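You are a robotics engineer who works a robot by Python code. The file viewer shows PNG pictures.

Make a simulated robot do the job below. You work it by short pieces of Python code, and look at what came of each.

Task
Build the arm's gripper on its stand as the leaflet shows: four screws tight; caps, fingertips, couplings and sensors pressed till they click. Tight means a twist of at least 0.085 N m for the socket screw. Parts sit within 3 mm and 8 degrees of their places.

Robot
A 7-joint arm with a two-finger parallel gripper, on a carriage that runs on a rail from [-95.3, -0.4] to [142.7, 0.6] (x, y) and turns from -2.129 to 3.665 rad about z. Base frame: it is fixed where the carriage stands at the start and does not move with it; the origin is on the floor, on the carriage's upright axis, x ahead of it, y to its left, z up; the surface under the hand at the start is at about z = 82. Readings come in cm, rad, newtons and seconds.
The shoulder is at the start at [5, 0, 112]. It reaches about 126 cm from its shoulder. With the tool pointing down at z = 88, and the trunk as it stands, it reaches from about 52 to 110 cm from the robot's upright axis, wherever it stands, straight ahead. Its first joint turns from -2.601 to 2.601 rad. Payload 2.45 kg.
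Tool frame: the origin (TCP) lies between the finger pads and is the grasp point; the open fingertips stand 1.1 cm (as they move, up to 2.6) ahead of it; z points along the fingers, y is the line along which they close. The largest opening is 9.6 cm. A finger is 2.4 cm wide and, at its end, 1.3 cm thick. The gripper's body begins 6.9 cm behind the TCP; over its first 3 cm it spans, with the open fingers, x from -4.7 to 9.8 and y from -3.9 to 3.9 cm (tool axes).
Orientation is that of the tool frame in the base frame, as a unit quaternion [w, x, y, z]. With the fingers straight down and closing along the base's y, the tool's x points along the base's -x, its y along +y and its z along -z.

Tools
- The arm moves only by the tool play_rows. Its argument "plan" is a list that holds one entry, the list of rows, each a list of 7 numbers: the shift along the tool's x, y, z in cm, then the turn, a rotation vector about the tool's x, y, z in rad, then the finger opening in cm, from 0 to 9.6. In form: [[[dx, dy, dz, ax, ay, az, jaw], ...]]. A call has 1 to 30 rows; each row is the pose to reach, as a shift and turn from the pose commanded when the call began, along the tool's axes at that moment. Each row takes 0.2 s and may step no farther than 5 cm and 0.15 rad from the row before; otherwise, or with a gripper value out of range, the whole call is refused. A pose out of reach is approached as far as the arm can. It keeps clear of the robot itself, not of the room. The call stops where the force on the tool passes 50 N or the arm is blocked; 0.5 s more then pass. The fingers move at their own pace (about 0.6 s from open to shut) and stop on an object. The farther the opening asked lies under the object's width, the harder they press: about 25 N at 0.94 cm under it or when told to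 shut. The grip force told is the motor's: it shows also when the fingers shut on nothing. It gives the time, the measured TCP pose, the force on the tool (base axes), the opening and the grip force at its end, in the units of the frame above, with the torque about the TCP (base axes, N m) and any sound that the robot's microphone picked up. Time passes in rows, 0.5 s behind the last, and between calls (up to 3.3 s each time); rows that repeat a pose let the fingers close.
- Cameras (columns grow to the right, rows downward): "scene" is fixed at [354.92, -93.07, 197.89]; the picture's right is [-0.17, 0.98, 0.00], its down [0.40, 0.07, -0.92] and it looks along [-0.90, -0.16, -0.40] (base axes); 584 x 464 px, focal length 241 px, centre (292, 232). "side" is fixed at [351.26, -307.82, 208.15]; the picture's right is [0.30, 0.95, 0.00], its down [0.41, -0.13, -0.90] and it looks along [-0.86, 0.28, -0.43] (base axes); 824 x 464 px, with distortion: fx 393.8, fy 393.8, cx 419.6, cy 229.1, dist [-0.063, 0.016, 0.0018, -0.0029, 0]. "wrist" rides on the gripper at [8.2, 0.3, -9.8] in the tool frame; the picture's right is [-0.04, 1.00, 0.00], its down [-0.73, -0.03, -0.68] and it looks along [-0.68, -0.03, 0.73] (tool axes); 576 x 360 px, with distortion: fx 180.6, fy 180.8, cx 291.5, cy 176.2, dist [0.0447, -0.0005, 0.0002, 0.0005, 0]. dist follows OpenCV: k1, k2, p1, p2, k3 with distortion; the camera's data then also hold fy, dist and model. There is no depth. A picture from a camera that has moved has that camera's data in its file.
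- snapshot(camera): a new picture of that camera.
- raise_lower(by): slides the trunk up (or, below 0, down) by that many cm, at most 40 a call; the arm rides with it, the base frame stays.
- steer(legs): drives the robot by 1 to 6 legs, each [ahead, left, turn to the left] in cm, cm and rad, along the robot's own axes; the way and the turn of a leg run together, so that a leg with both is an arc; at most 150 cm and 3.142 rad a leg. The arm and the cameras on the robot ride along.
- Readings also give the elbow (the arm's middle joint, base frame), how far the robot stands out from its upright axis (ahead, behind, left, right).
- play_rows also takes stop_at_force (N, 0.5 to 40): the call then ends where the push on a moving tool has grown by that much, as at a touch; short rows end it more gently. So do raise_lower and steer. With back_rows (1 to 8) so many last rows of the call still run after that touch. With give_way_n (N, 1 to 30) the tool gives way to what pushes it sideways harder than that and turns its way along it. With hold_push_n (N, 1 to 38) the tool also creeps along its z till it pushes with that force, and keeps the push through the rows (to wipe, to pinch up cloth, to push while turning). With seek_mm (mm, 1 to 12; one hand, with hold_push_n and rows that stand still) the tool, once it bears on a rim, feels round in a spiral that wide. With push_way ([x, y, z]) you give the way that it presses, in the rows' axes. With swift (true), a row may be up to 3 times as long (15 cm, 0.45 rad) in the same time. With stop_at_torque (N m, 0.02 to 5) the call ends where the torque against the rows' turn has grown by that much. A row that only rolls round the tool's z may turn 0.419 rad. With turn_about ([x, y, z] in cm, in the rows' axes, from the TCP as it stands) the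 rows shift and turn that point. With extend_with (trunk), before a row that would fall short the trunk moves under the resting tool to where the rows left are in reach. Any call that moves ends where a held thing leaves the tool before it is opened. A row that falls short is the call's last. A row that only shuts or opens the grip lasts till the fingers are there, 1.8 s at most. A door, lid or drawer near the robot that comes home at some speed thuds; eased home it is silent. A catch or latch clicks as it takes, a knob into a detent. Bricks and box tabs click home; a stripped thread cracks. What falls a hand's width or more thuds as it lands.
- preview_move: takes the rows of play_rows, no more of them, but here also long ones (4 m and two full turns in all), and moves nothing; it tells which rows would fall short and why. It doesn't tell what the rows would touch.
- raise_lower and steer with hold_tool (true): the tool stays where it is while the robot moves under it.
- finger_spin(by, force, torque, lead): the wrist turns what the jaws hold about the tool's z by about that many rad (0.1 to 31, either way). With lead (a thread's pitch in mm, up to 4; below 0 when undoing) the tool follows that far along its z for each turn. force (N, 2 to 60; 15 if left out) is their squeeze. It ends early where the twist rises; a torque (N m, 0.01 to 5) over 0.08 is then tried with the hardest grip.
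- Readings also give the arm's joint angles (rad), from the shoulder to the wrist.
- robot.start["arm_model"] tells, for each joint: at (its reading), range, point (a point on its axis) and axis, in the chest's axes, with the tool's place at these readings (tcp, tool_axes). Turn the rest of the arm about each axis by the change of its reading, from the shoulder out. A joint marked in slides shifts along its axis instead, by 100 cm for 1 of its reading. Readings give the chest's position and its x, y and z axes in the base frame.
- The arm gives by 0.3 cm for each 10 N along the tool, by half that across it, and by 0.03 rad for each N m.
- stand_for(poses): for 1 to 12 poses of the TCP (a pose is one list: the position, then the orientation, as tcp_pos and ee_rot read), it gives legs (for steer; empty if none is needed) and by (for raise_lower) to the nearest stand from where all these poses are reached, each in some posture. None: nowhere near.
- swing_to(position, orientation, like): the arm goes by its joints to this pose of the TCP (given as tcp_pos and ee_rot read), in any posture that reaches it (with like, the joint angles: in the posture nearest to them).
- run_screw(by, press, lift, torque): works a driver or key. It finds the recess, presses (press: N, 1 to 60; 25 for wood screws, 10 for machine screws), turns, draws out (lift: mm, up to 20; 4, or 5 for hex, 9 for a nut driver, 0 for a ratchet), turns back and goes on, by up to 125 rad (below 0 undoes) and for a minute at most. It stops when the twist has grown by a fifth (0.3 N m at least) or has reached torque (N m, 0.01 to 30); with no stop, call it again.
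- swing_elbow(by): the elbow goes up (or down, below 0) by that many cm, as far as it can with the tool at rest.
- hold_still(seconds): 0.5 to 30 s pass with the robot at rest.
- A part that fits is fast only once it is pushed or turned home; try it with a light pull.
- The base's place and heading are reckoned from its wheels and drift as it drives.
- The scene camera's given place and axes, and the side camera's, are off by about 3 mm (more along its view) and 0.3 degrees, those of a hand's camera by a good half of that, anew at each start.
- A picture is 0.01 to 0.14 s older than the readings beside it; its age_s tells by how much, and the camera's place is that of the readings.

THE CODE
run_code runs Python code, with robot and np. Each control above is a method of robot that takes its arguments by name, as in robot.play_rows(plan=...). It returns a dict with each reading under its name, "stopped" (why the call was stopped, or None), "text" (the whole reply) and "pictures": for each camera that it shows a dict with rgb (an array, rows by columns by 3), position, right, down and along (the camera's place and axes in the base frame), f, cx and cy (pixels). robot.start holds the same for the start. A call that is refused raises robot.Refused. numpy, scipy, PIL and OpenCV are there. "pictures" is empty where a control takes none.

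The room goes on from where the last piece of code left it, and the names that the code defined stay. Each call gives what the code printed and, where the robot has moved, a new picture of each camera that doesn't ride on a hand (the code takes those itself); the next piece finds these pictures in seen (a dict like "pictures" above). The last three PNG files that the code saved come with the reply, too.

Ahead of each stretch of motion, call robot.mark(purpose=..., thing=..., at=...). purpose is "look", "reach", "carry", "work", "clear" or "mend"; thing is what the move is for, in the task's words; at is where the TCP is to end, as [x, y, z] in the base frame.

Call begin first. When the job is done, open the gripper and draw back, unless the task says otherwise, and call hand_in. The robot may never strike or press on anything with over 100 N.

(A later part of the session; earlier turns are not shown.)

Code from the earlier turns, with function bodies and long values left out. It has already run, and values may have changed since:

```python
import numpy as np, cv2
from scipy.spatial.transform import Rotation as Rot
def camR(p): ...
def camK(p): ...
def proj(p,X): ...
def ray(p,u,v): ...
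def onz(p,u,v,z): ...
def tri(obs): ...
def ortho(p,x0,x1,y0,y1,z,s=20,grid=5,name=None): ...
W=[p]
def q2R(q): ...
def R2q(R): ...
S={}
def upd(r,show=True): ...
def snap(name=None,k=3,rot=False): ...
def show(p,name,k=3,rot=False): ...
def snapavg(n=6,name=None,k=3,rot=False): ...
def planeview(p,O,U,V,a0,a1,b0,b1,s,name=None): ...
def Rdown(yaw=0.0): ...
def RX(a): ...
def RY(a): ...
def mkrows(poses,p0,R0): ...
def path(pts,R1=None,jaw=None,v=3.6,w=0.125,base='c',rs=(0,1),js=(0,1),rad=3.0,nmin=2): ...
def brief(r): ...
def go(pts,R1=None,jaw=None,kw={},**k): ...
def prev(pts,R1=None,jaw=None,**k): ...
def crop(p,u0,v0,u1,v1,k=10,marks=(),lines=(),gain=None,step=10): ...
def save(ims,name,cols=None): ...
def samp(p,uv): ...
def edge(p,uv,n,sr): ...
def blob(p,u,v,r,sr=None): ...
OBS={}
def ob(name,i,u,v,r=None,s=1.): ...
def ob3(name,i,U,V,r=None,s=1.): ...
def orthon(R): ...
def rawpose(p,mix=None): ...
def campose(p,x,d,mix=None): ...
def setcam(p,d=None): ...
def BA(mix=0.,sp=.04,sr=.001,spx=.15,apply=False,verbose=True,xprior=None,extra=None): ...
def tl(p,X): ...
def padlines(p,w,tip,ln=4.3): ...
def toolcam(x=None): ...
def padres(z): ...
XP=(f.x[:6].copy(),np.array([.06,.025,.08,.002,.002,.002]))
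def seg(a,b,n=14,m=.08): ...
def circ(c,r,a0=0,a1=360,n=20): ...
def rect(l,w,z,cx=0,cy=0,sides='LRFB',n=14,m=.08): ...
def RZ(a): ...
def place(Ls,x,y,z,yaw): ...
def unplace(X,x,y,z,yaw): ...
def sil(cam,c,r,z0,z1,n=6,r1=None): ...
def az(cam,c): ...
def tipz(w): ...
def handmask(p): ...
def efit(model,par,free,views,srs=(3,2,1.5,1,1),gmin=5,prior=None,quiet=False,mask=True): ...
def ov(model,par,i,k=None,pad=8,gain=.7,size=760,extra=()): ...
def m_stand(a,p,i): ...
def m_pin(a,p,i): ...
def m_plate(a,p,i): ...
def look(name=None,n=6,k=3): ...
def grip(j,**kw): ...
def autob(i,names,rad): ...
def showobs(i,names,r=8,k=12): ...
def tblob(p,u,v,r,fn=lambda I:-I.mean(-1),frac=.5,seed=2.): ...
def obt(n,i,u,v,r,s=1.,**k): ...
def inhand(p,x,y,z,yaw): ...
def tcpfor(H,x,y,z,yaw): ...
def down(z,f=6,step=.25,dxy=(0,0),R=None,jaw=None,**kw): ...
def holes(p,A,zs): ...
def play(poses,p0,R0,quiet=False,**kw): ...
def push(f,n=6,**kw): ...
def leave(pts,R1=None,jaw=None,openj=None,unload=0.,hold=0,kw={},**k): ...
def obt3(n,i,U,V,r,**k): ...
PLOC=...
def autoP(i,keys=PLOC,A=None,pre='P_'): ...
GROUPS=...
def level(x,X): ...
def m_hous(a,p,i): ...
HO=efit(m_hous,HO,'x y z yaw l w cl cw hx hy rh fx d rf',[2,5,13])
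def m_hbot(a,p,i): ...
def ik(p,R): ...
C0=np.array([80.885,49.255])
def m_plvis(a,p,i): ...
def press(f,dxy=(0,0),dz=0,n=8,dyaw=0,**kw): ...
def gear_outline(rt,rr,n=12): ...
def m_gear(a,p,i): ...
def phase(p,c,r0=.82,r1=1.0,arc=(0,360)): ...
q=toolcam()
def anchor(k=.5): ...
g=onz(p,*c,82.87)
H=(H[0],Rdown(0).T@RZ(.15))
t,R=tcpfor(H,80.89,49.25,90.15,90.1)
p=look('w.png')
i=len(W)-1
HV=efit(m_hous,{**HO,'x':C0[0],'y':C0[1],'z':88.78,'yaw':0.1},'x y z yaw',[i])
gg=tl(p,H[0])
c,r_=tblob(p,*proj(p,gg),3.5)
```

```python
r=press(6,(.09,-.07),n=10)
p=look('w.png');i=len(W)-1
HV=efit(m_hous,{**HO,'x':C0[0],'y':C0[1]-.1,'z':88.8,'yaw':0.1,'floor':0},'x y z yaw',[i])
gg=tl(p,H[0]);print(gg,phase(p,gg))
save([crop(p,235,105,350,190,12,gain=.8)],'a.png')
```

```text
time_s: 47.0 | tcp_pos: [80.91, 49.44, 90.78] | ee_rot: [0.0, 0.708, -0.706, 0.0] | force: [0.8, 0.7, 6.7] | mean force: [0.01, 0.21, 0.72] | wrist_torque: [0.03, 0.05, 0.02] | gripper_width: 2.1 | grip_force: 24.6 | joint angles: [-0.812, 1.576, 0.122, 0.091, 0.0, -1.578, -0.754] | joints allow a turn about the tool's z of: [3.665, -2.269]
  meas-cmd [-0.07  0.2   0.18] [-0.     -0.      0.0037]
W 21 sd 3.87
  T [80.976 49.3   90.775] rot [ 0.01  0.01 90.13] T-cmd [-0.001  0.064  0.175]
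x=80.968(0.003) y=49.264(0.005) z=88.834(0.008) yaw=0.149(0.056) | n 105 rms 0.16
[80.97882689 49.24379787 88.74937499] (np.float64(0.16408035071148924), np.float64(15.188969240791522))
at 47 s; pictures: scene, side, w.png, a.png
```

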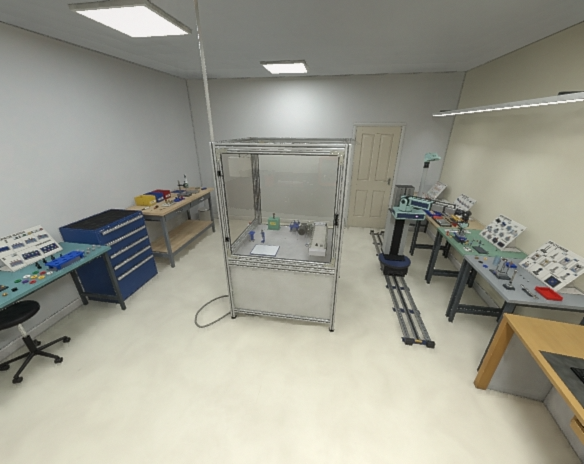

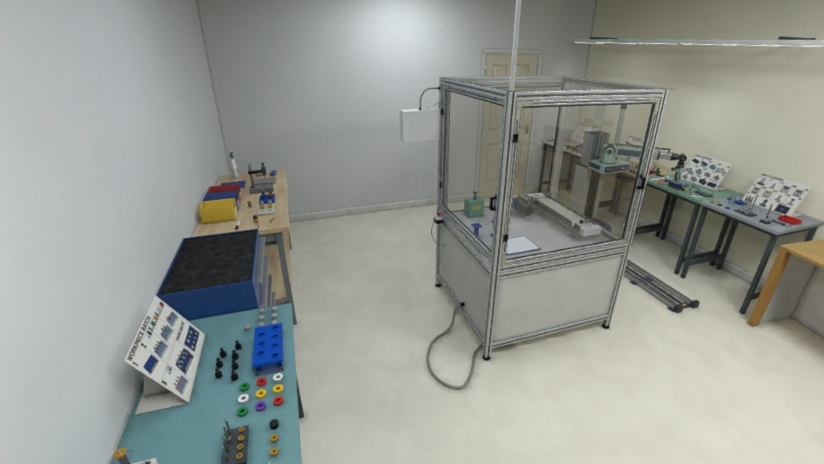

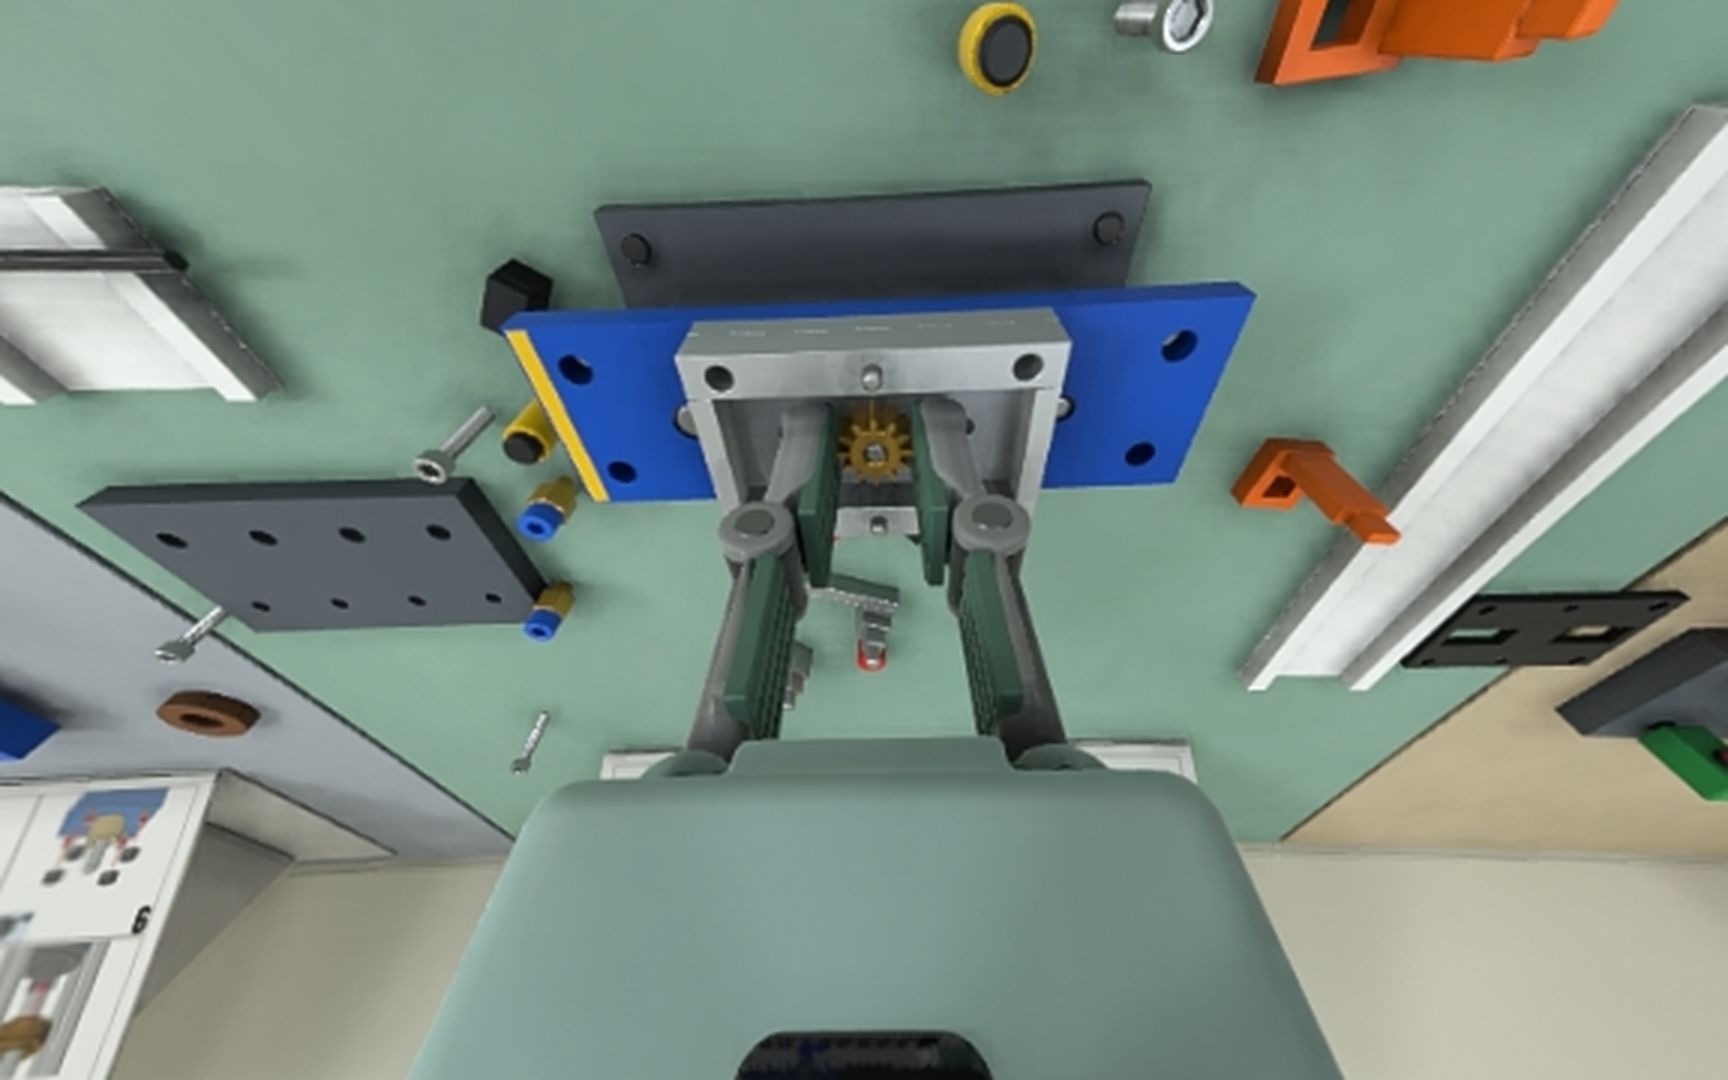

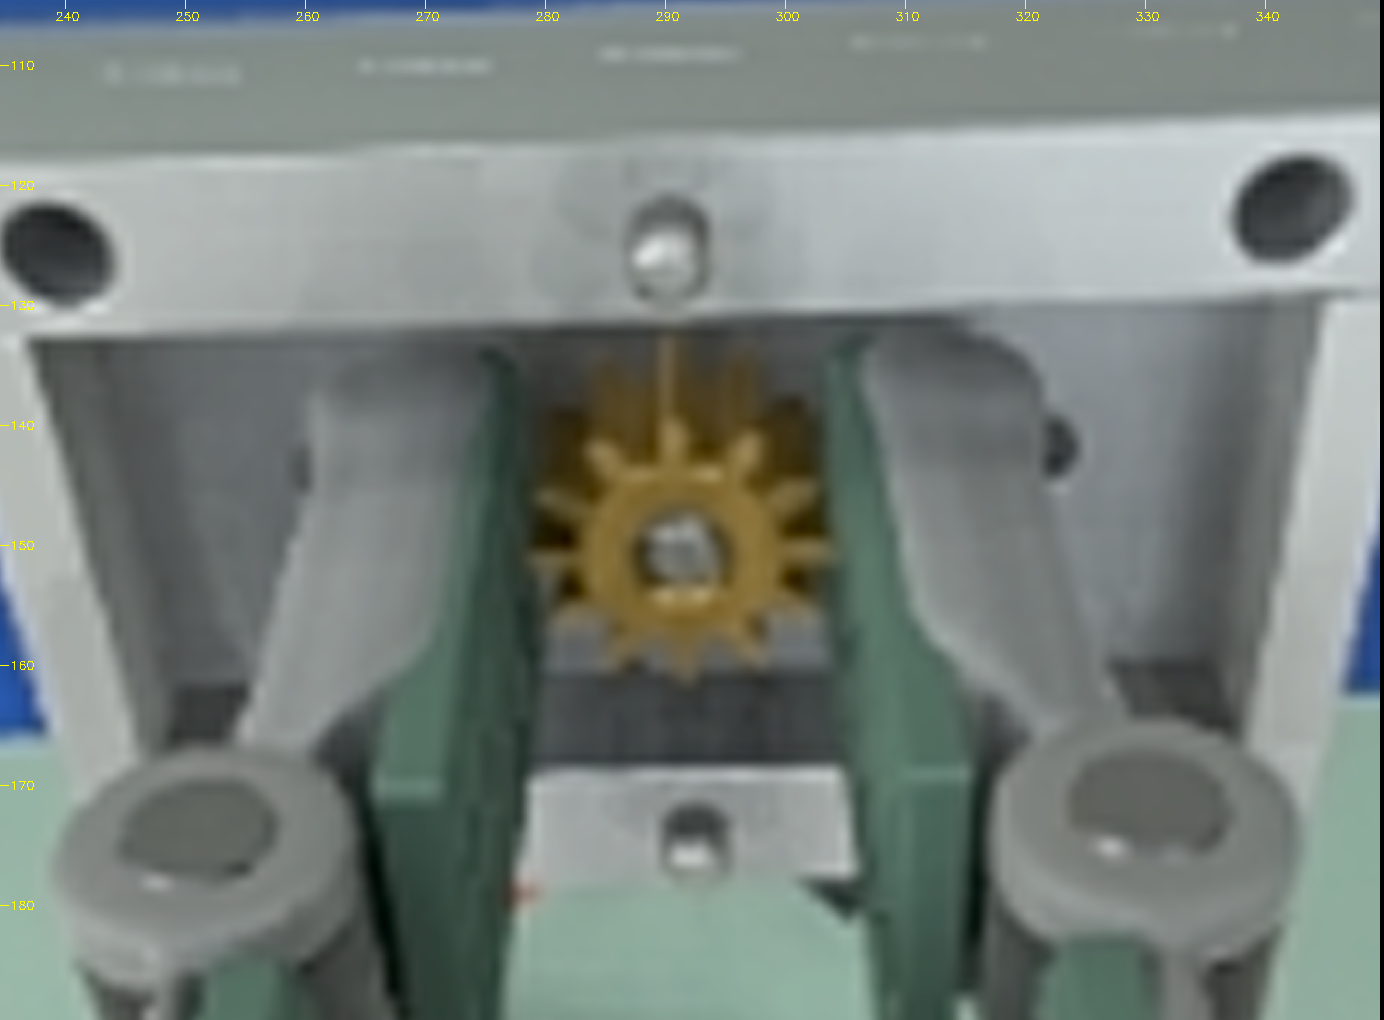

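```python
HLOC=dict(a=(-3.6,-2.33,.33),b=(-3.6,2.33,.33),c=(3.6,-2.33,.33),d=(3.6,2.33,.33))
def autoF(i,A,LOC,keys,pre):
    for k in keys:
        x,y,r=LOC[k];X=place([np.array([[x,y,0.]])],A['x'],A['y'],A['z'],A['yaw'])[0][0];p=W[i];uv=proj(p,X)
        if not(6<uv[0]<570 and 6<uv[1]<352) or handmask(p)[int(uv[1]),int(uv[0])]: continue
        b=efit(lambda a,p,i:[circ([a['x'],a['y'],X[2]],a['r'],n=24)],dict(x=X[0],y=X[1],r=r),'x y r',[i],srs=(2.5,1.5,1,1),prior=dict(r=.02),quiet=True)
        c=proj(p,[b['x'],b['y'],X[2]]);OBS.setdefault(pre+k,{})[i]=(c,1.)
PS=dict(x=80.9,y=49.25,z=86.8,yaw=.1);HS=dict(x=80.9,y=49.25,z=88.8,yaw=.1)
PLOC.update({k:(v[0],v[1],.41) for k,v in PLOC.items() if k[0] in'cy'})
autoF(14,PS,PLOC,['cf','cr','mr'],'P_')
autoF(15,{**PS,'x':80.97},PLOC,['cf','cr'],'P_')
for i in (16,17): autoF(i,PS,PLOC,['cf','cr']+(['yf','yr'] if i==16 else []),'P_');autoF(i,HS,HLOC,'abcd','H_')
for i,y in ((20,49.12),(21,49.26)): autoF(i,{**PS,'x':80.97,'y':y},PLOC,['cf','cr','yf','yr'],'P_');autoF(i,{**HS,'x':80.97,'y':y},HLOC,'ac','H_')
for i,l in {20:[('rk1',453,509),('rk2',370,512),('rk3',285,514),('rk4',199,516),('rk5',503,576),('rk6',431,578),('rk7',356,580),('rk8',281,583)],21:[('rk1',437,532),('rk2',351,535),('rk3',262,538),('rk4',171,540),('rk5',493,598),('rk6',416,601),('rk7',339,603),('rk8',261,606)],15:[('rk1',1015,665),('rk2',1007,697),('rk3',1001,726)],16:[('rk2',1011,716)]}.items():
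    for n,U,V in l: obt3(n,i,U,V,9 if (i>=20 and n<'rk5') else 6)
for i,U,V in ((20,1091,212),(21,1109,228)): ob3('st_1',i,U,V,14,s=2)
print()
GROUPS.append(lambda n:n.startswith('H_'))
save(sum([showobs(i,OBS,r=10,k=8) for i in (14,15,16,17,20,21)],[]),'a.png',cols=10)
P=BA(.5,sp=.07,sr=.0012,apply=True,xprior=XP,extra=level)
for n,x in P.items(): print(n,x.round(2),end='; ')
print()
for i in sorted({i for o in OBS.values() for i in o}):
    p=W[i];a,Ra=rawpose(p,0);b,Rb=rawpose(p,1); print(i,'cam err',(a-p['T']).round(2),(Rot.from_matrix(Ra@p['TR'].T).as_rotvec()*1e3).round(1),'tcp err',(b-p['T']).round(2),(Rot.from_matrix(Rb@p['TR'].T).as_rotvec()*1e3).round(1))
```

```text
rk1 20 [150.75 169.34] 2.8; rk2 20 [123.21 170.26] 2.7; rk3 20 [ 94.91 171.09] 2.8; rk4 20 [ 66.   171.84] 2.9; rk5 20 [167.6  191.41] 1.7; rk6 20 [143.31 192.24] 1.7; rk7 20 [118.51 193.06] 1.8; rk8 20 [ 93.16 193.9 ] 1.7; rk1 21 [145.73 176.99] 2.8; rk2 21 [116.81 177.84] 2.9; rk3 21 [ 87.21 178.78] 2.9; rk4 21 [ 56.8  179.72] 2.9; rk5 21 [163.89 198.92] 1.8; rk6 21 [138.46 199.81] 1.8; rk7 21 [112.8  200.78] 1.8; rk8 21 [ 86.58 201.71] 1.8; rk1 15 [337.89 221.32] 1.7; rk2 15 [335.35 232.22] 1.5; rk3 15 [333.31 241.57] 1.4; rk2 16 [336.89 238.53] 1.5; 
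mix 0.5 cost 67.3 dof 212 x [ 0.1907  0.0729 -0.0582  0.0006 -0.0021 -0.0007] sd [0.0392 0.0218 0.08   0.0008 0.0009 0.0013]
0 [ 0.118  0.018 -0.004] [ 0.0001  0.0002 -0.0009] rms 0.13 pl_yf [ 0.02 -0.37]
2 [-0.035 -0.049  0.002] [ 0.      0.0004 -0.0003] rms 0.1 st_4 [ 0.07 -0.27]
5 [0.004 0.001 0.073] [0.0003 0.0005 0.0003] rms 0.07 st_4 [-0.05  0.15]
6 [0.055 0.001 0.006] [-0.0007 -0.0001  0.0004] rms 0.07 pin1 [ 0.23 -0.03]
7 [-0.005  0.05  -0.093] [-0.0003 -0.0003 -0.0003] rms 0.06 pl_b [ 0.01 -0.15]
11 [ 0.008 -0.013  0.051] [-0.     -0.0002  0.0007] rms 0.05 P_cf [-0.   0.1]
12 [-0.016 -0.005 -0.001] [ 0.     -0.0003  0.0007] rms 0.04 P_yf [0.08 0.04]
13 [0.015 0.059 0.045] [-0.0003 -0.0002  0.0006] rms 0.06 ho_4 [0.05 0.15]
14 [0.037 0.025 0.033] [-0.0003 -0.      0.0001] rms 0.03 P_cr [ 0.04 -0.02]
15 [-0.069 -0.019  0.044] [ 0.0001 -0.0004 -0.0005] rms 0.04 rk2 [ 0.05 -0.02]
16 [ 0.006 -0.105 -0.014] [-0.     -0.0003 -0.0003] rms 0.03 P_yf [0.06 0.04]
17 [-0.004  0.023 -0.067] [ 0.0001 -0.     -0.0003] rms 0.05 H_c [-0.02 -0.07]
20 [-0.002  0.082 -0.02 ] [-0.0005  0.0006  0.0002] rms 0.05 rk8 [ 0.14 -0.  ]
21 [ 0.004 -0.05  -0.056] [ 0.0006  0.0004 -0.0008] rms 0.07 st_1 [-0.25  0.13]
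pl_s [51.16 47.85 84.05]; pl_b [61.73 47.52 84.05]; pl_mf [52.79 45.47 84.05]; pl_mr [52.93 50.14 84.05]; pl_pf [59.99 45.24 84.05]; pl_pr [60.12 49.9  84.05]; pl_yf [64.41 45.73 84.05]; pl_yr [64.5  49.13 84.04]; ho_1 [67.83 67.99 83.83]; ho_2 [69.07 72.46 83.83]; ho_3 [74.77 66.07 83.83]; ho_4 [76.   70.57 83.83]; st_1 [74.01 45.74 82.76]; st_2 [74.   52.78 82.76]; ho_l [69.6  69.91 82.65]; ho_r [74.22 68.63 82.66]; st_4 [88.03 52.78 82.76]; rk1 [100.08  56.64  83.1 ]; rk2 [103.68  56.66  83.1 ]; rk3 [107.28  56.68  83.1 ]; rk4 [110.87  56.69  83.1 ]; rk6 [103.67  61.06  83.1 ]; rk8 [110.85  61.07  83.1 ]; pin1 [75.73 49.29 86.66]; pin2 [86.33 49.28 86.66]; P_mf [77.39 46.94 86.82]; P_mr [77.37 51.6  86.83]; P_pf [84.57 46.96 86.82]; P_pr [84.56 51.61 86.82]; P_yf [88.96 47.6  86.83]; P_yr [88.95 51.   86.82]; P_cf [73.   47.55 86.83]; P_cr [72.98 50.96 86.82]; H_a [77.36 46.93 88.83]; H_b [77.35 51.59 88.83]; H_c [84.53 46.93 88.83]; H_d [84.53 51.57 88.83]; rk5 [100.06  61.04  83.1 ]; rk7 [107.26  61.07  83.1 ]; 
0 cam err [-0.11 -0.1  -0.05] [ 0.2 -0.6  1.6] tcp err [-0.12  0.07  0.06] [-0.4  0.2  0.1]
2 cam err [ 0.02  0.08 -0.  ] [-0.9 -0.4  0.5] tcp err [ 0.05  0.01 -0.  ] [ 0.8 -0.4  0.2]
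5 cam err [-0.02  0.03 -0.12] [-0.7 -0.4  0.5] tcp err [ 0.01 -0.03 -0.03] [ 0.1 -0.7 -1.2]
6 cam err [-0.06  0.02 -0.03] [ 1.2  0.2 -0.7] tcp err [-0.05 -0.03  0.02] [ 0.2  0.1 -0. ]
7 cam err [-0.01 -0.1   0.07] [-0.3 -0.5 -0.1] tcp err [ 0.02 -0.    0.11] [0.8 1.2 0.6]
11 cam err [0.02 0.03 0.04] [-0.3  2.  -0.3] tcp err [-0.03 -0.   -0.14] [ 0.3 -1.6 -1.2]
12 cam err [-0.01  0.   -0.04] [-1.2  2.2 -0.8] tcp err [0.04 0.   0.04] [ 1.2 -1.6 -0.6]
13 cam err [-0.01 -0.08  0.  ] [-1.5  0.9 -0.3] tcp err [-0.02 -0.04 -0.09] [ 2.  -0.6 -1. ]
14 cam err [ 0.02 -0.04 -0.07] [-1.1  0.1 -0.2] tcp err [-0.09 -0.01  0.01] [ 1.7 -0.  -0.1]
15 cam err [ 0.03 -0.06 -0.05] [1.2 0.4 0.1] tcp err [ 0.11  0.1  -0.04] [-1.4  0.4  0.9]
16 cam err [-0.03  0.02  0.04] [-0.9 -0.5 -0.2] tcp err [ 0.02  0.19 -0.01] [0.9 1.1 0.9]
17 cam err [-0.07 -0.05  0.01] [-0.5  0.7  1. ] tcp err [0.08 0.   0.12] [ 0.2 -0.7 -0.4]
20 cam err [ 0.05 -0.13  0.03] [-1.5 -1.1 -1.5] tcp err [-0.04 -0.03  0.01] [ 2.5 -0.1  1. ]
21 cam err [ 0.06 -0.09  0.05] [-0.6 -0.2  0.2] tcp err [-0.07  0.19  0.06] [-0.6 -0.6  1.4]
at 47 s; pictures: a.png
```

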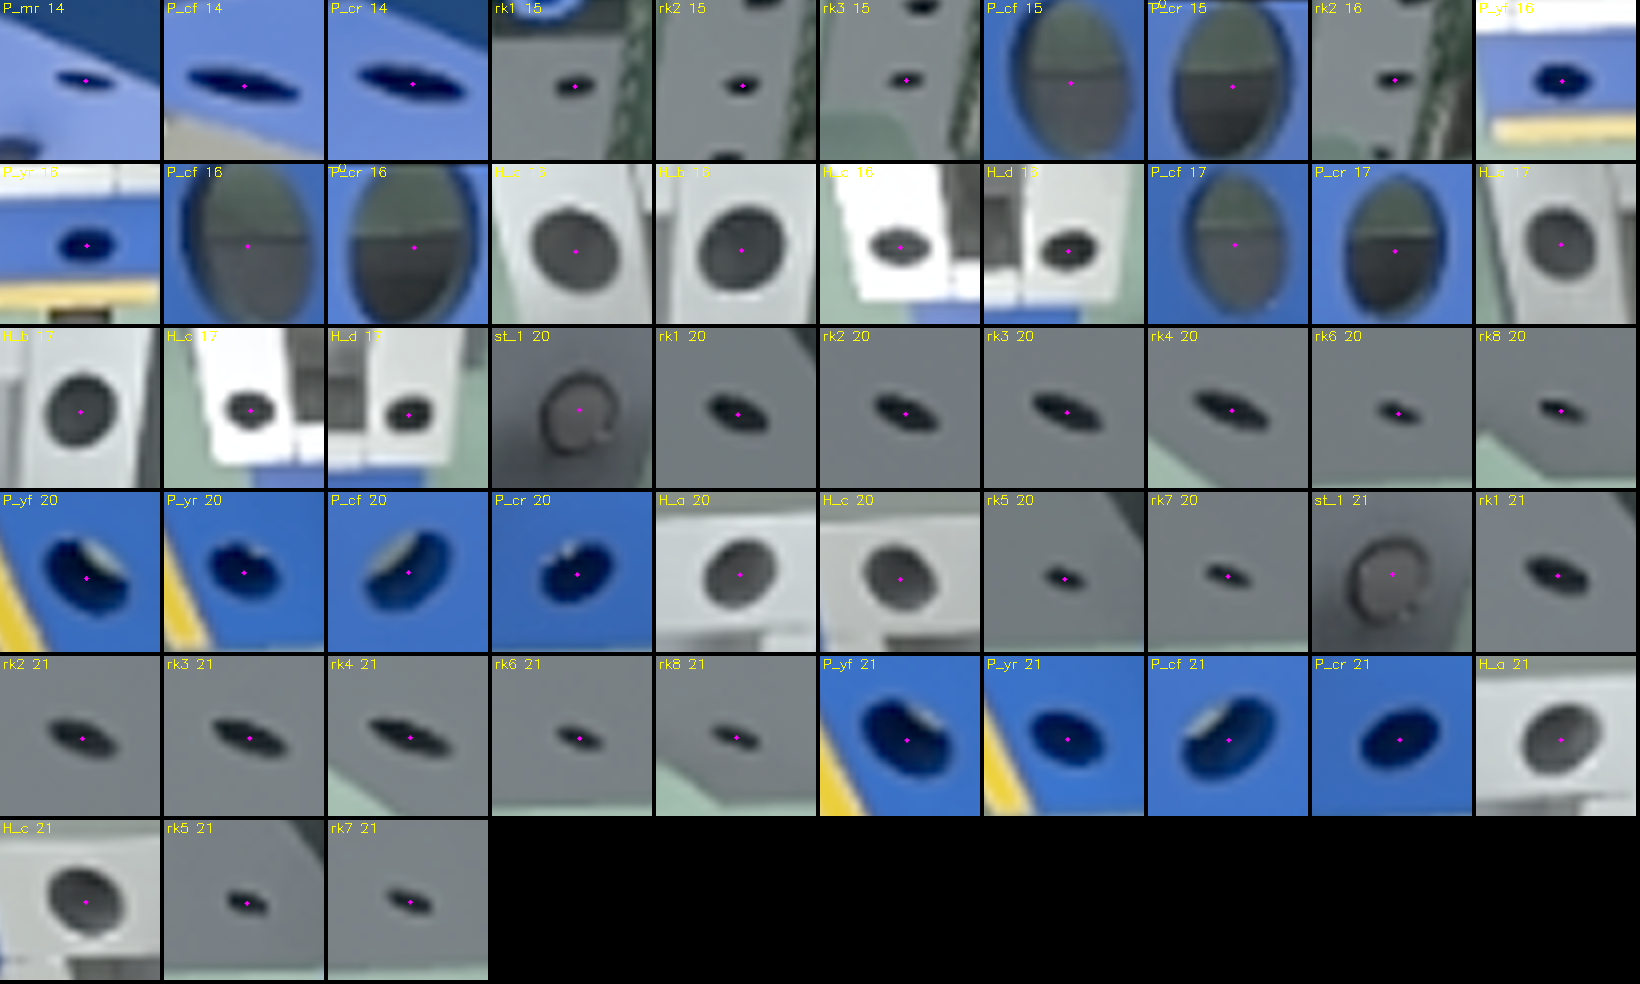

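```python
C0=np.array([80.955,49.265]);Y0=.08;ZT=81.85
def boxedges(cam,x0,x1,y0,y1,z0,z1,n=6,bottom=False,m=.12):
    # top edges and the upright edges that can be seen from cam (local axes)
    c=[(x0,y0),(x1,y0),(x1,y1),(x0,y1)];vis=[cam[1]<y0,cam[0]>x1,cam[1]>y1,cam[0]<x0];L=[]
    for k in range(4):
        L.append(seg([*c[k],z1],[*c[(k+1)%4],z1],n,m))
        if bottom and vis[k]: L.append(seg([*c[k],z0],[*c[(k+1)%4],z0],n,m))
        if (vis[k] or vis[k-1]) and z1-z0>.01: L.append(seg([*c[k],z0],[*c[k],z1],max(3,n//2),.2))
    return L
def occl(cam,X,boxes):
    hit=np.zeros(len(X),bool);D=cam-X
    for b in boxes:
        lo=np.array(b[0::2])+.03;hi=np.array(b[1::2])-.03
        with np.errstate(divide='ignore',invalid='ignore'): t0=(lo-X)/D;t1=(hi-X)/D
        a=np.minimum(t0,t1).max(1);bb=np.maximum(t0,t1).min(1); hit|=(a<bb)&(bb>0)
    return hit
def hide(cam,L,boxes):
    out=[]
    for l in L:
        l=l.copy(); l[occl(cam,l,boxes)]=np.nan; out.append(l)
    return out
VIS={}
def m_rack(a,p,i):
    cam=unplace(p['position'],a['x'],a['y'],a['z'],a['yaw'])
    key=(i,a.get('id'));cam=VIS.setdefault(key,cam)
    yo=-a['yo'];hb,h1,h2,h3=a['hb'],a['h1'],a['h2'],a['h3'];s=a['s']/2;bx,by=a['bx']/2,a['by']/2;e=a['e']
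    L=[seg([-bx,yo,hb],[e,yo,hb],16),seg([e,yo,hb],[e,yo+.62,hb],4),seg([-bx,yo,hb],[-bx,-by,hb],5),seg([bx,yo+.7,hb],[bx,-by,hb],3)]
    if cam[1]<yo-1 and a.get('bot',1): L.append(seg([-bx,yo,0],[e,yo,0],12))
    if cam[0]<-2 and a.get('bot',1): L.append(seg([-bx,yo,0],[-bx,by,0],6))
    L+=boxedges(cam,-bx,bx,-by,by,hb,h1)+boxedges(cam,-s,s,-s,s,h1,h2)
    A=az(cam,[0,0]);L+=[circ([0,0,h3-.08],a['r']-.02,A-80,A+80,8)]+sil(cam,[0,0],a['r'],h2+.2,h3-.1,4)
    for k in range(7): L+=[seg([a['t0']+.4712*k+sg*.15,yo+.68,hb],[a['t0']+.4712*k+sg*.04,yo+.96,hb],3,.1) for sg in(-1,1)]
    L=hide(cam,L,[(-.8,.8,-.6,.6,0,1.8),(-.5,.5,-.5,.5,1.8,2.8),(-.36,.36,-.36,.36,2.8,3.7),(-.8,4.4,-1.74,-1.08,0,1.1),(-.8,.8,-1.1,-.6,0,1.1)])
    return place(L,a['x'],a['y'],a['z'],a['yaw'])
RK=dict(x=76.48,y=62.17,z=ZT,yaw=-5.5,yo=1.74,hb=1.1,h1=1.8,h2=2.8,h3=3.7,s=1.,bx=1.6,by=1.2,e=4.4,r=.4,t0=1.3,id='a0')
RK=efit(m_rack,RK,'x y yaw',[2,5,11,12],srs=(2,1.5,1))
RK=efit(m_rack,RK,'x y z yaw yo hb h1 h2 h3 s bx by e r t0',[2,5,11,12],srs=(1.5,1,1,1))
save([ov(m_rack,RK,11,size=1000),ov(m_rack,RK,5,size=700)],'a.png')
RA=efit(m_rack,{**RK,'x':81.2,'y':63.45,'yaw':-22.5,'id':'a1'},'x y yaw',[15,16,17,13],srs=(3,2,1.5,1,1))
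RB=efit(m_rack,{**RK,'x':86.1,'y':67.7,'yaw':39,'id':'b1'},'x y yaw',[5,11,12,15,16,17,13],srs=(3,2,1.5,1,1))
save([ov(m_rack,RA,16,size=600),ov(m_rack,RB,16,size=500),ov(m_rack,RB,5,size=500)],'b.png')
```

```text
x=76.460(0.002) y=62.156(0.003) yaw=-5.293(0.084) | n 525 rms 0.24
Traceback (most recent call last):
  File "code42", line 38, in <module>
    RK=efit(m_rack,RK,'x y z yaw yo hb h1 h2 h3 s bx by e r t0',[2,5,11,12],srs=(1.5,1,1,1))
  File "code16", line 48, in efit
    z0=z.copy(); f=least_squares(res,z,max_nfev=12); z=f.x
                   ~~~~~~~~~~~~~^^^^^^^^^^^^^^^^^^^
  File "code16", line 45, in res
    out=[np.nan_to_num(((np.concatenate([proj(W[i],L) for L in model(cur(z),W[i],i)])-m)*n).sum(1))*w/.25 for i,(m,n,w) in zip(views,M)]
                         ~~~~~~~~~~~~~~~~~~~~~~~~~~~~~~~~~~~~~~~~~~~~~~~~~~~~~~~~~~~~^~
ValueError: operands could not be broadcast together with shapes (158,2) (170,2)
at 47 s; pictures: none, as the robot has not moved
```

```python
def m_rack(a,p,i):
    cam=unplace(p['position'],a['x'],a['y'],a['z'],a['yaw'])
    yo=-a['yo'];hb,h1,h2,h3=a['hb'],a['h1'],a['h2'],a['h3'];s=a['s']/2;bx,by=a['bx']/2,a['by']/2;e=a['e']
    nanif=lambda l,c: l if c else l*np.nan
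    L=[seg([-bx,yo,hb],[e,yo,hb],16),seg([e,yo,hb],[e,yo+.62,hb],4),seg([-bx,yo,hb],[-bx,-by,hb],5),seg([bx,yo+.7,hb],[bx,-by,hb],3)]
    L.append(nanif(seg([-bx,yo,0],[e,yo,0],12),cam[1]<-3 and a.get('bot',1)))
    L.append(nanif(seg([-bx,yo,0],[-bx,by,0],6),cam[0]<-2.5 and a.get('bot',1)))
    L+=boxedges(cam,-bx,bx,-by,by,hb,h1)+boxedges(cam,-s,s,-s,s,h1,h2)
    A=az(cam,[0,0]);L+=[circ([0,0,h3-.08],a['r']-.02,A-80,A+80,8)]+sil(cam,[0,0],a['r'],h2+.2,h3-.1,4)
    for k in range(7): L+=[seg([a['t0']+.4712*k+sg*.15,yo+.68,hb],[a['t0']+.4712*k+sg*.04,yo+.96,hb],3,.1) for sg in(-1,1)]
    L=hide(cam,L,[(-bx,bx,-by,by,0,h1),(-s,s,-s,s,h1,h2),(-.36,.36,-.36,.36,h2,h3-.1),(-bx,e,yo,yo+.66,0,hb),(-bx,bx,-1.1,-by,0,hb)])
    return place(L,a['x'],a['y'],a['z'],a['yaw'])
def boxedges(cam,x0,x1,y0,y1,z0,z1,n=6,bottom=False,m=.12):
    c=[(x0,y0),(x1,y0),(x1,y1),(x0,y1)];vis=[cam[1]<y0,cam[0]>x1,cam[1]>y1,cam[0]<x0];L=[];N=lambda b:1. if b else np.nan
    for k in range(4):
        L.append(seg([*c[k],z1],[*c[(k+1)%4],z1],n,m))
        if bottom: L.append(seg([*c[k],z0],[*c[(k+1)%4],z0],n,m)*N(vis[k]))
        L.append(seg([*c[k],z0],[*c[k],z1],max(3,n//2),.2)*N(vis[k] or vis[k-1]))
    return L
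RK=efit(m_rack,RK,'x y z yaw yo hb h1 h2 h3 s bx by e r t0',[2,5,11,12],srs=(1.5,1,1,1))
save([ov(m_rack,RK,11,size=1000),ov(m_rack,RK,5,size=700)],'a.png')
RA=efit(m_rack,{**RK,'x':81.2,'y':63.45,'yaw':-22.5},'x y yaw',[15,16,17,13],srs=(3,2,1.5,1,1))
RB=efit(m_rack,{**RK,'x':86.1,'y':67.7,'yaw':39},'x y yaw',[5,11,12,15,16,17,13],srs=(3,2,1.5,1,1))
save([ov(m_rack,RA,16,size=600),ov(m_rack,RB,16,size=500),ov(m_rack,RB,5,size=500)],'b.png')
```

```text
x=76.444(0.003) y=62.174(0.009) z=81.866(0.014) yaw=-5.257(0.096) yo=1.762(0.011) hb=1.087(0.010) h1=1.819(0.020) h2=2.759(0.018) h3=3.859(0.029) s=0.949(0.006) bx=1.574(0.005) by=1.297(0.023) e=4.483(0.010) r=0.233(0.013) t0=1.326(0.004) | n 537 rms 0.21
x=81.107(0.003) y=63.144(0.004) yaw=-20.064(0.143) | n 354 rms 0.29
x=86.362(0.002) y=67.971(0.003) yaw=38.523(0.075) | n 867 rms 0.24
at 47 s; pictures: a.png, b.png
```

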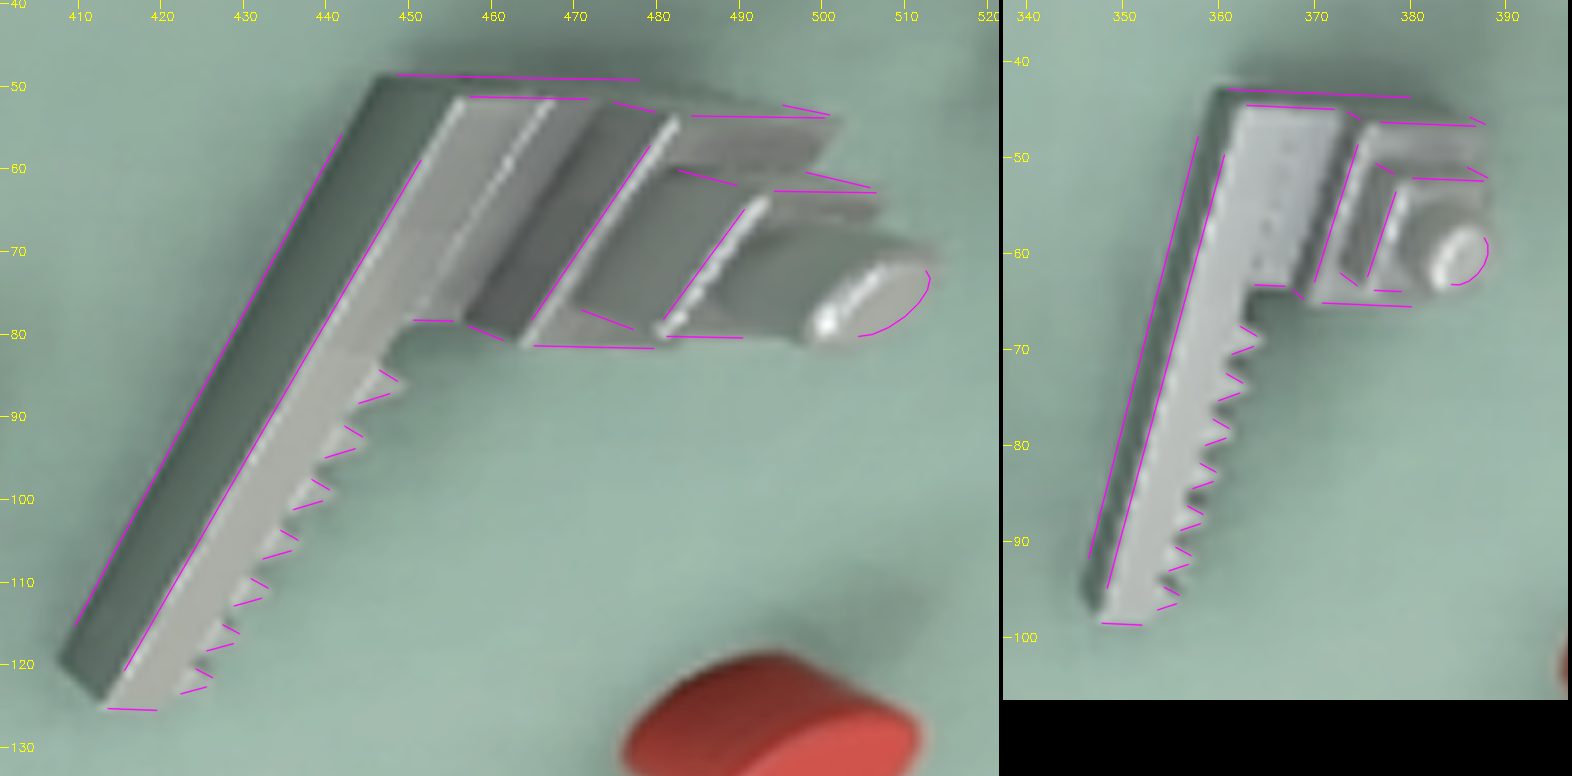

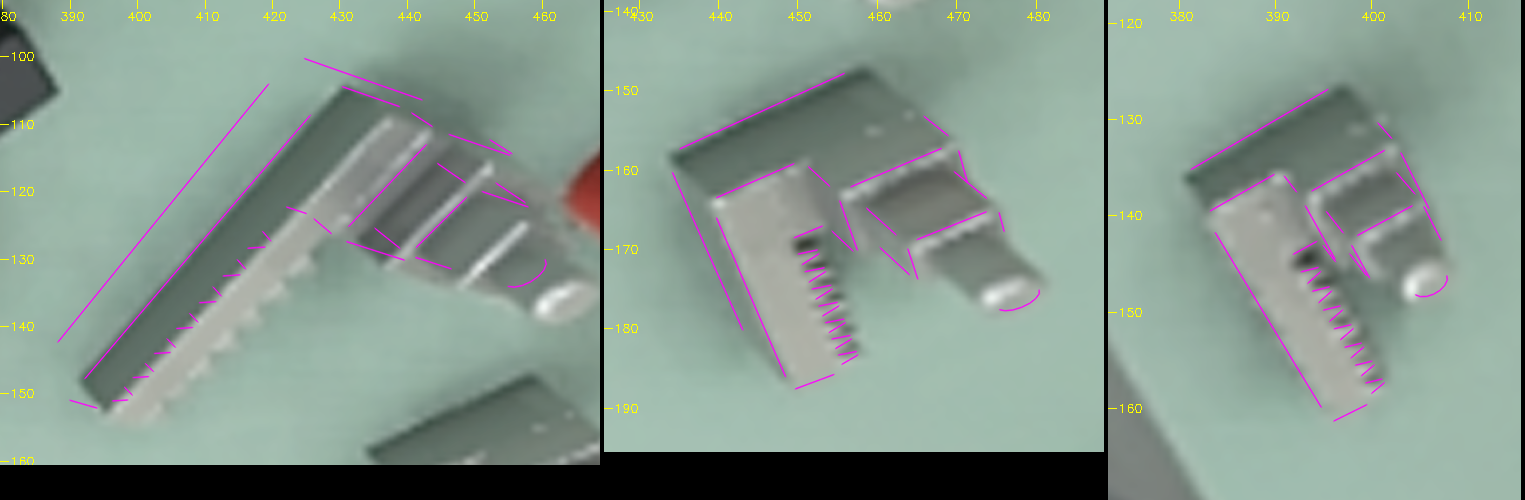

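```python
g=onz(W[16],463,136.5,85.68);print(g)
RA=efit(m_rack,{**RK,'x':g[0],'y':g[1],'yaw':-21},'x y yaw',[15,16,17,13],srs=(3,2,1.5,1,1))
def m_cyl(a,p,i):
    c=[a['x'],a['y']];A=az(p['position'],c);z0=a['z'];z1=z0+a['h']
    return sil(p['position'],c,a['r'],z0,z1-.1)+[circ([*c,z0],a['r'],A+110,A+250,10),circ([*c,z1-.05],a['r']-.02,A-75,A+75,10)]
CP1=efit(m_cyl,dict(x=81.3,y=66.8,z=ZT,h=1.3,r=.75),'x y h r',[2,5,11,12,13],srs=(4,3,2,1,1))
CP2=efit(m_cyl,dict(x=82.9,y=56.8,z=ZT,h=1.3,r=.75),'x y h r',[2,5,11,15,16,13],srs=(4,3,2,1,1))
save([ov(m_rack,RA,16,size=600),ov(m_cyl,CP1,11,size=400),ov(m_cyl,CP2,16,size=400)],'b.png')
```

```text
[81.56828305 63.82512295 85.68      ]
x=81.594(0.003) y=63.972(0.003) yaw=-21.742(0.101) | n 534 rms 0.23
x=81.835(0.005) y=67.419(0.006) h=0.356(0.015) r=0.777(0.003) | n 136 rms 0.20
x=83.500(0.006) y=57.111(0.004) h=1.445(0.015) r=0.782(0.004) | n 166 rms 0.14
at 47 s; pictures: b.png
```

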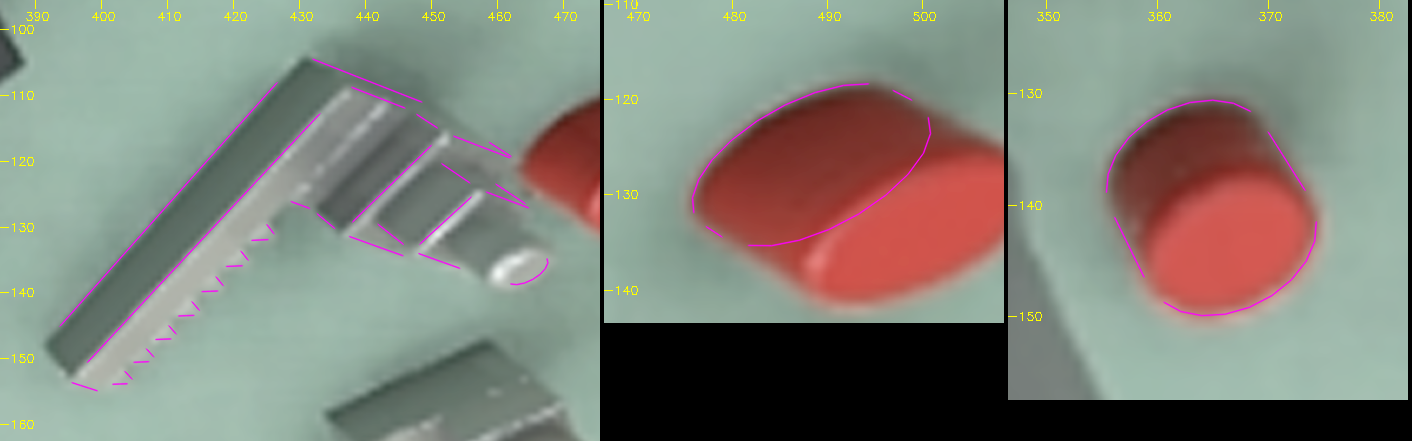

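```python
CP1=efit(m_cyl,{**CP1,'h':1.45},'x y',[2,5,11,12,13],srs=(2,1,1))
setcam(W[21]);S['p']=W[21]['T'].copy();S['cp']=S['p']-[0,0,.18]
robot.mark(purpose="clear",thing="gear",at=[80.97,49.3,93])
leave([[80.97,49.3,93.2]],openj=2.9,unload=.18)
p=look();i=len(W)-1;anchor(.4)
HV=efit(m_hous,{**HO,'x':C0[0],'y':C0[1],'z':88.83,'yaw':0.1,'floor':0},'x y z yaw',[i]);print(phase(p,[HV['x'],HV['y'],HV['z']-.09]))
robot.mark(purpose="reach",thing="first rack",at=[RA['x'],RA['y'],86.4])
go([[81.2,56,93.6],[RA['x'],RA['y'],92],[RA['x'],RA['y'],89.2]],Rdown(RA['yaw']),jaw=2.6,rad=4,rs=(0,.95),w=.145)
p=look('w.png');i=len(W)-1
RA2=efit(m_rack,RA,'x y yaw',[i],srs=(2,1.5,1,1))
save([ov(m_rack,RA2,i,size=900)],'a.png')
```

```text
x=81.834(0.004) y=67.415(0.004) | n 160 rms 0.15
time_s: 48.5 | tcp_pos: [80.73, 49.4, 93.16] | ee_rot: [0.0, 0.708, -0.706, 0.0] | force: [0.6, 0.9, 0.7] | wrist_torque: [0.03, 0.0, 0.0] | gripper_width: 2.9 | grip_force: 0.1 | joint angles: [-0.815, 1.613, 0.122, 0.091, 0.0, -1.613, -0.75] | joints allow a turn about the tool's z of: [3.665, -2.269]
  meas-cmd [-0.24  0.1  -0.04] [-0.     -0.      0.0037]
W 22 sd 1.13
  T [80.668 49.366 93.121] rot [-0.02  0.02 90.16] T-cmd [-0.302  0.066 -0.079]
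x=80.868(0.003) y=49.215(0.005) z=88.872(0.010) yaw=0.152(0.057) | n 122 rms 0.13
(np.float64(-0.1607343683591835), np.float64(16.730534773480144))
time_s: 52.7 | tcp_pos: [81.76, 64.09, 88.94] | ee_rot: [0.0, 0.188, 0.982, -0.001] | force: [0.1, 0.0, -0.3] | wrist_torque: [-0.01, 0.02, 0.0] | gripper_width: 2.65 | grip_force: 0.2 | joint angles: [-0.932, 1.553, 0.18, 0.152, 0.0, -1.557, 1.319] | joints allow a turn about the tool's z of: [1.571, -4.189]
  meas-cmd [ 0.17  0.12 -0.26] [-0.002   0.0004  0.0012]
W 23 sd 3.32
  T [81.682 64.105 88.944] rot [ -0.13   0.06 -21.73] T-cmd [ 0.088  0.133 -0.256]
x=81.604(0.005) y=64.045(0.005) yaw=-21.106(0.235) | n 113 rms 0.22
at 53 s; pictures: scene, side, w.png, a.png
```

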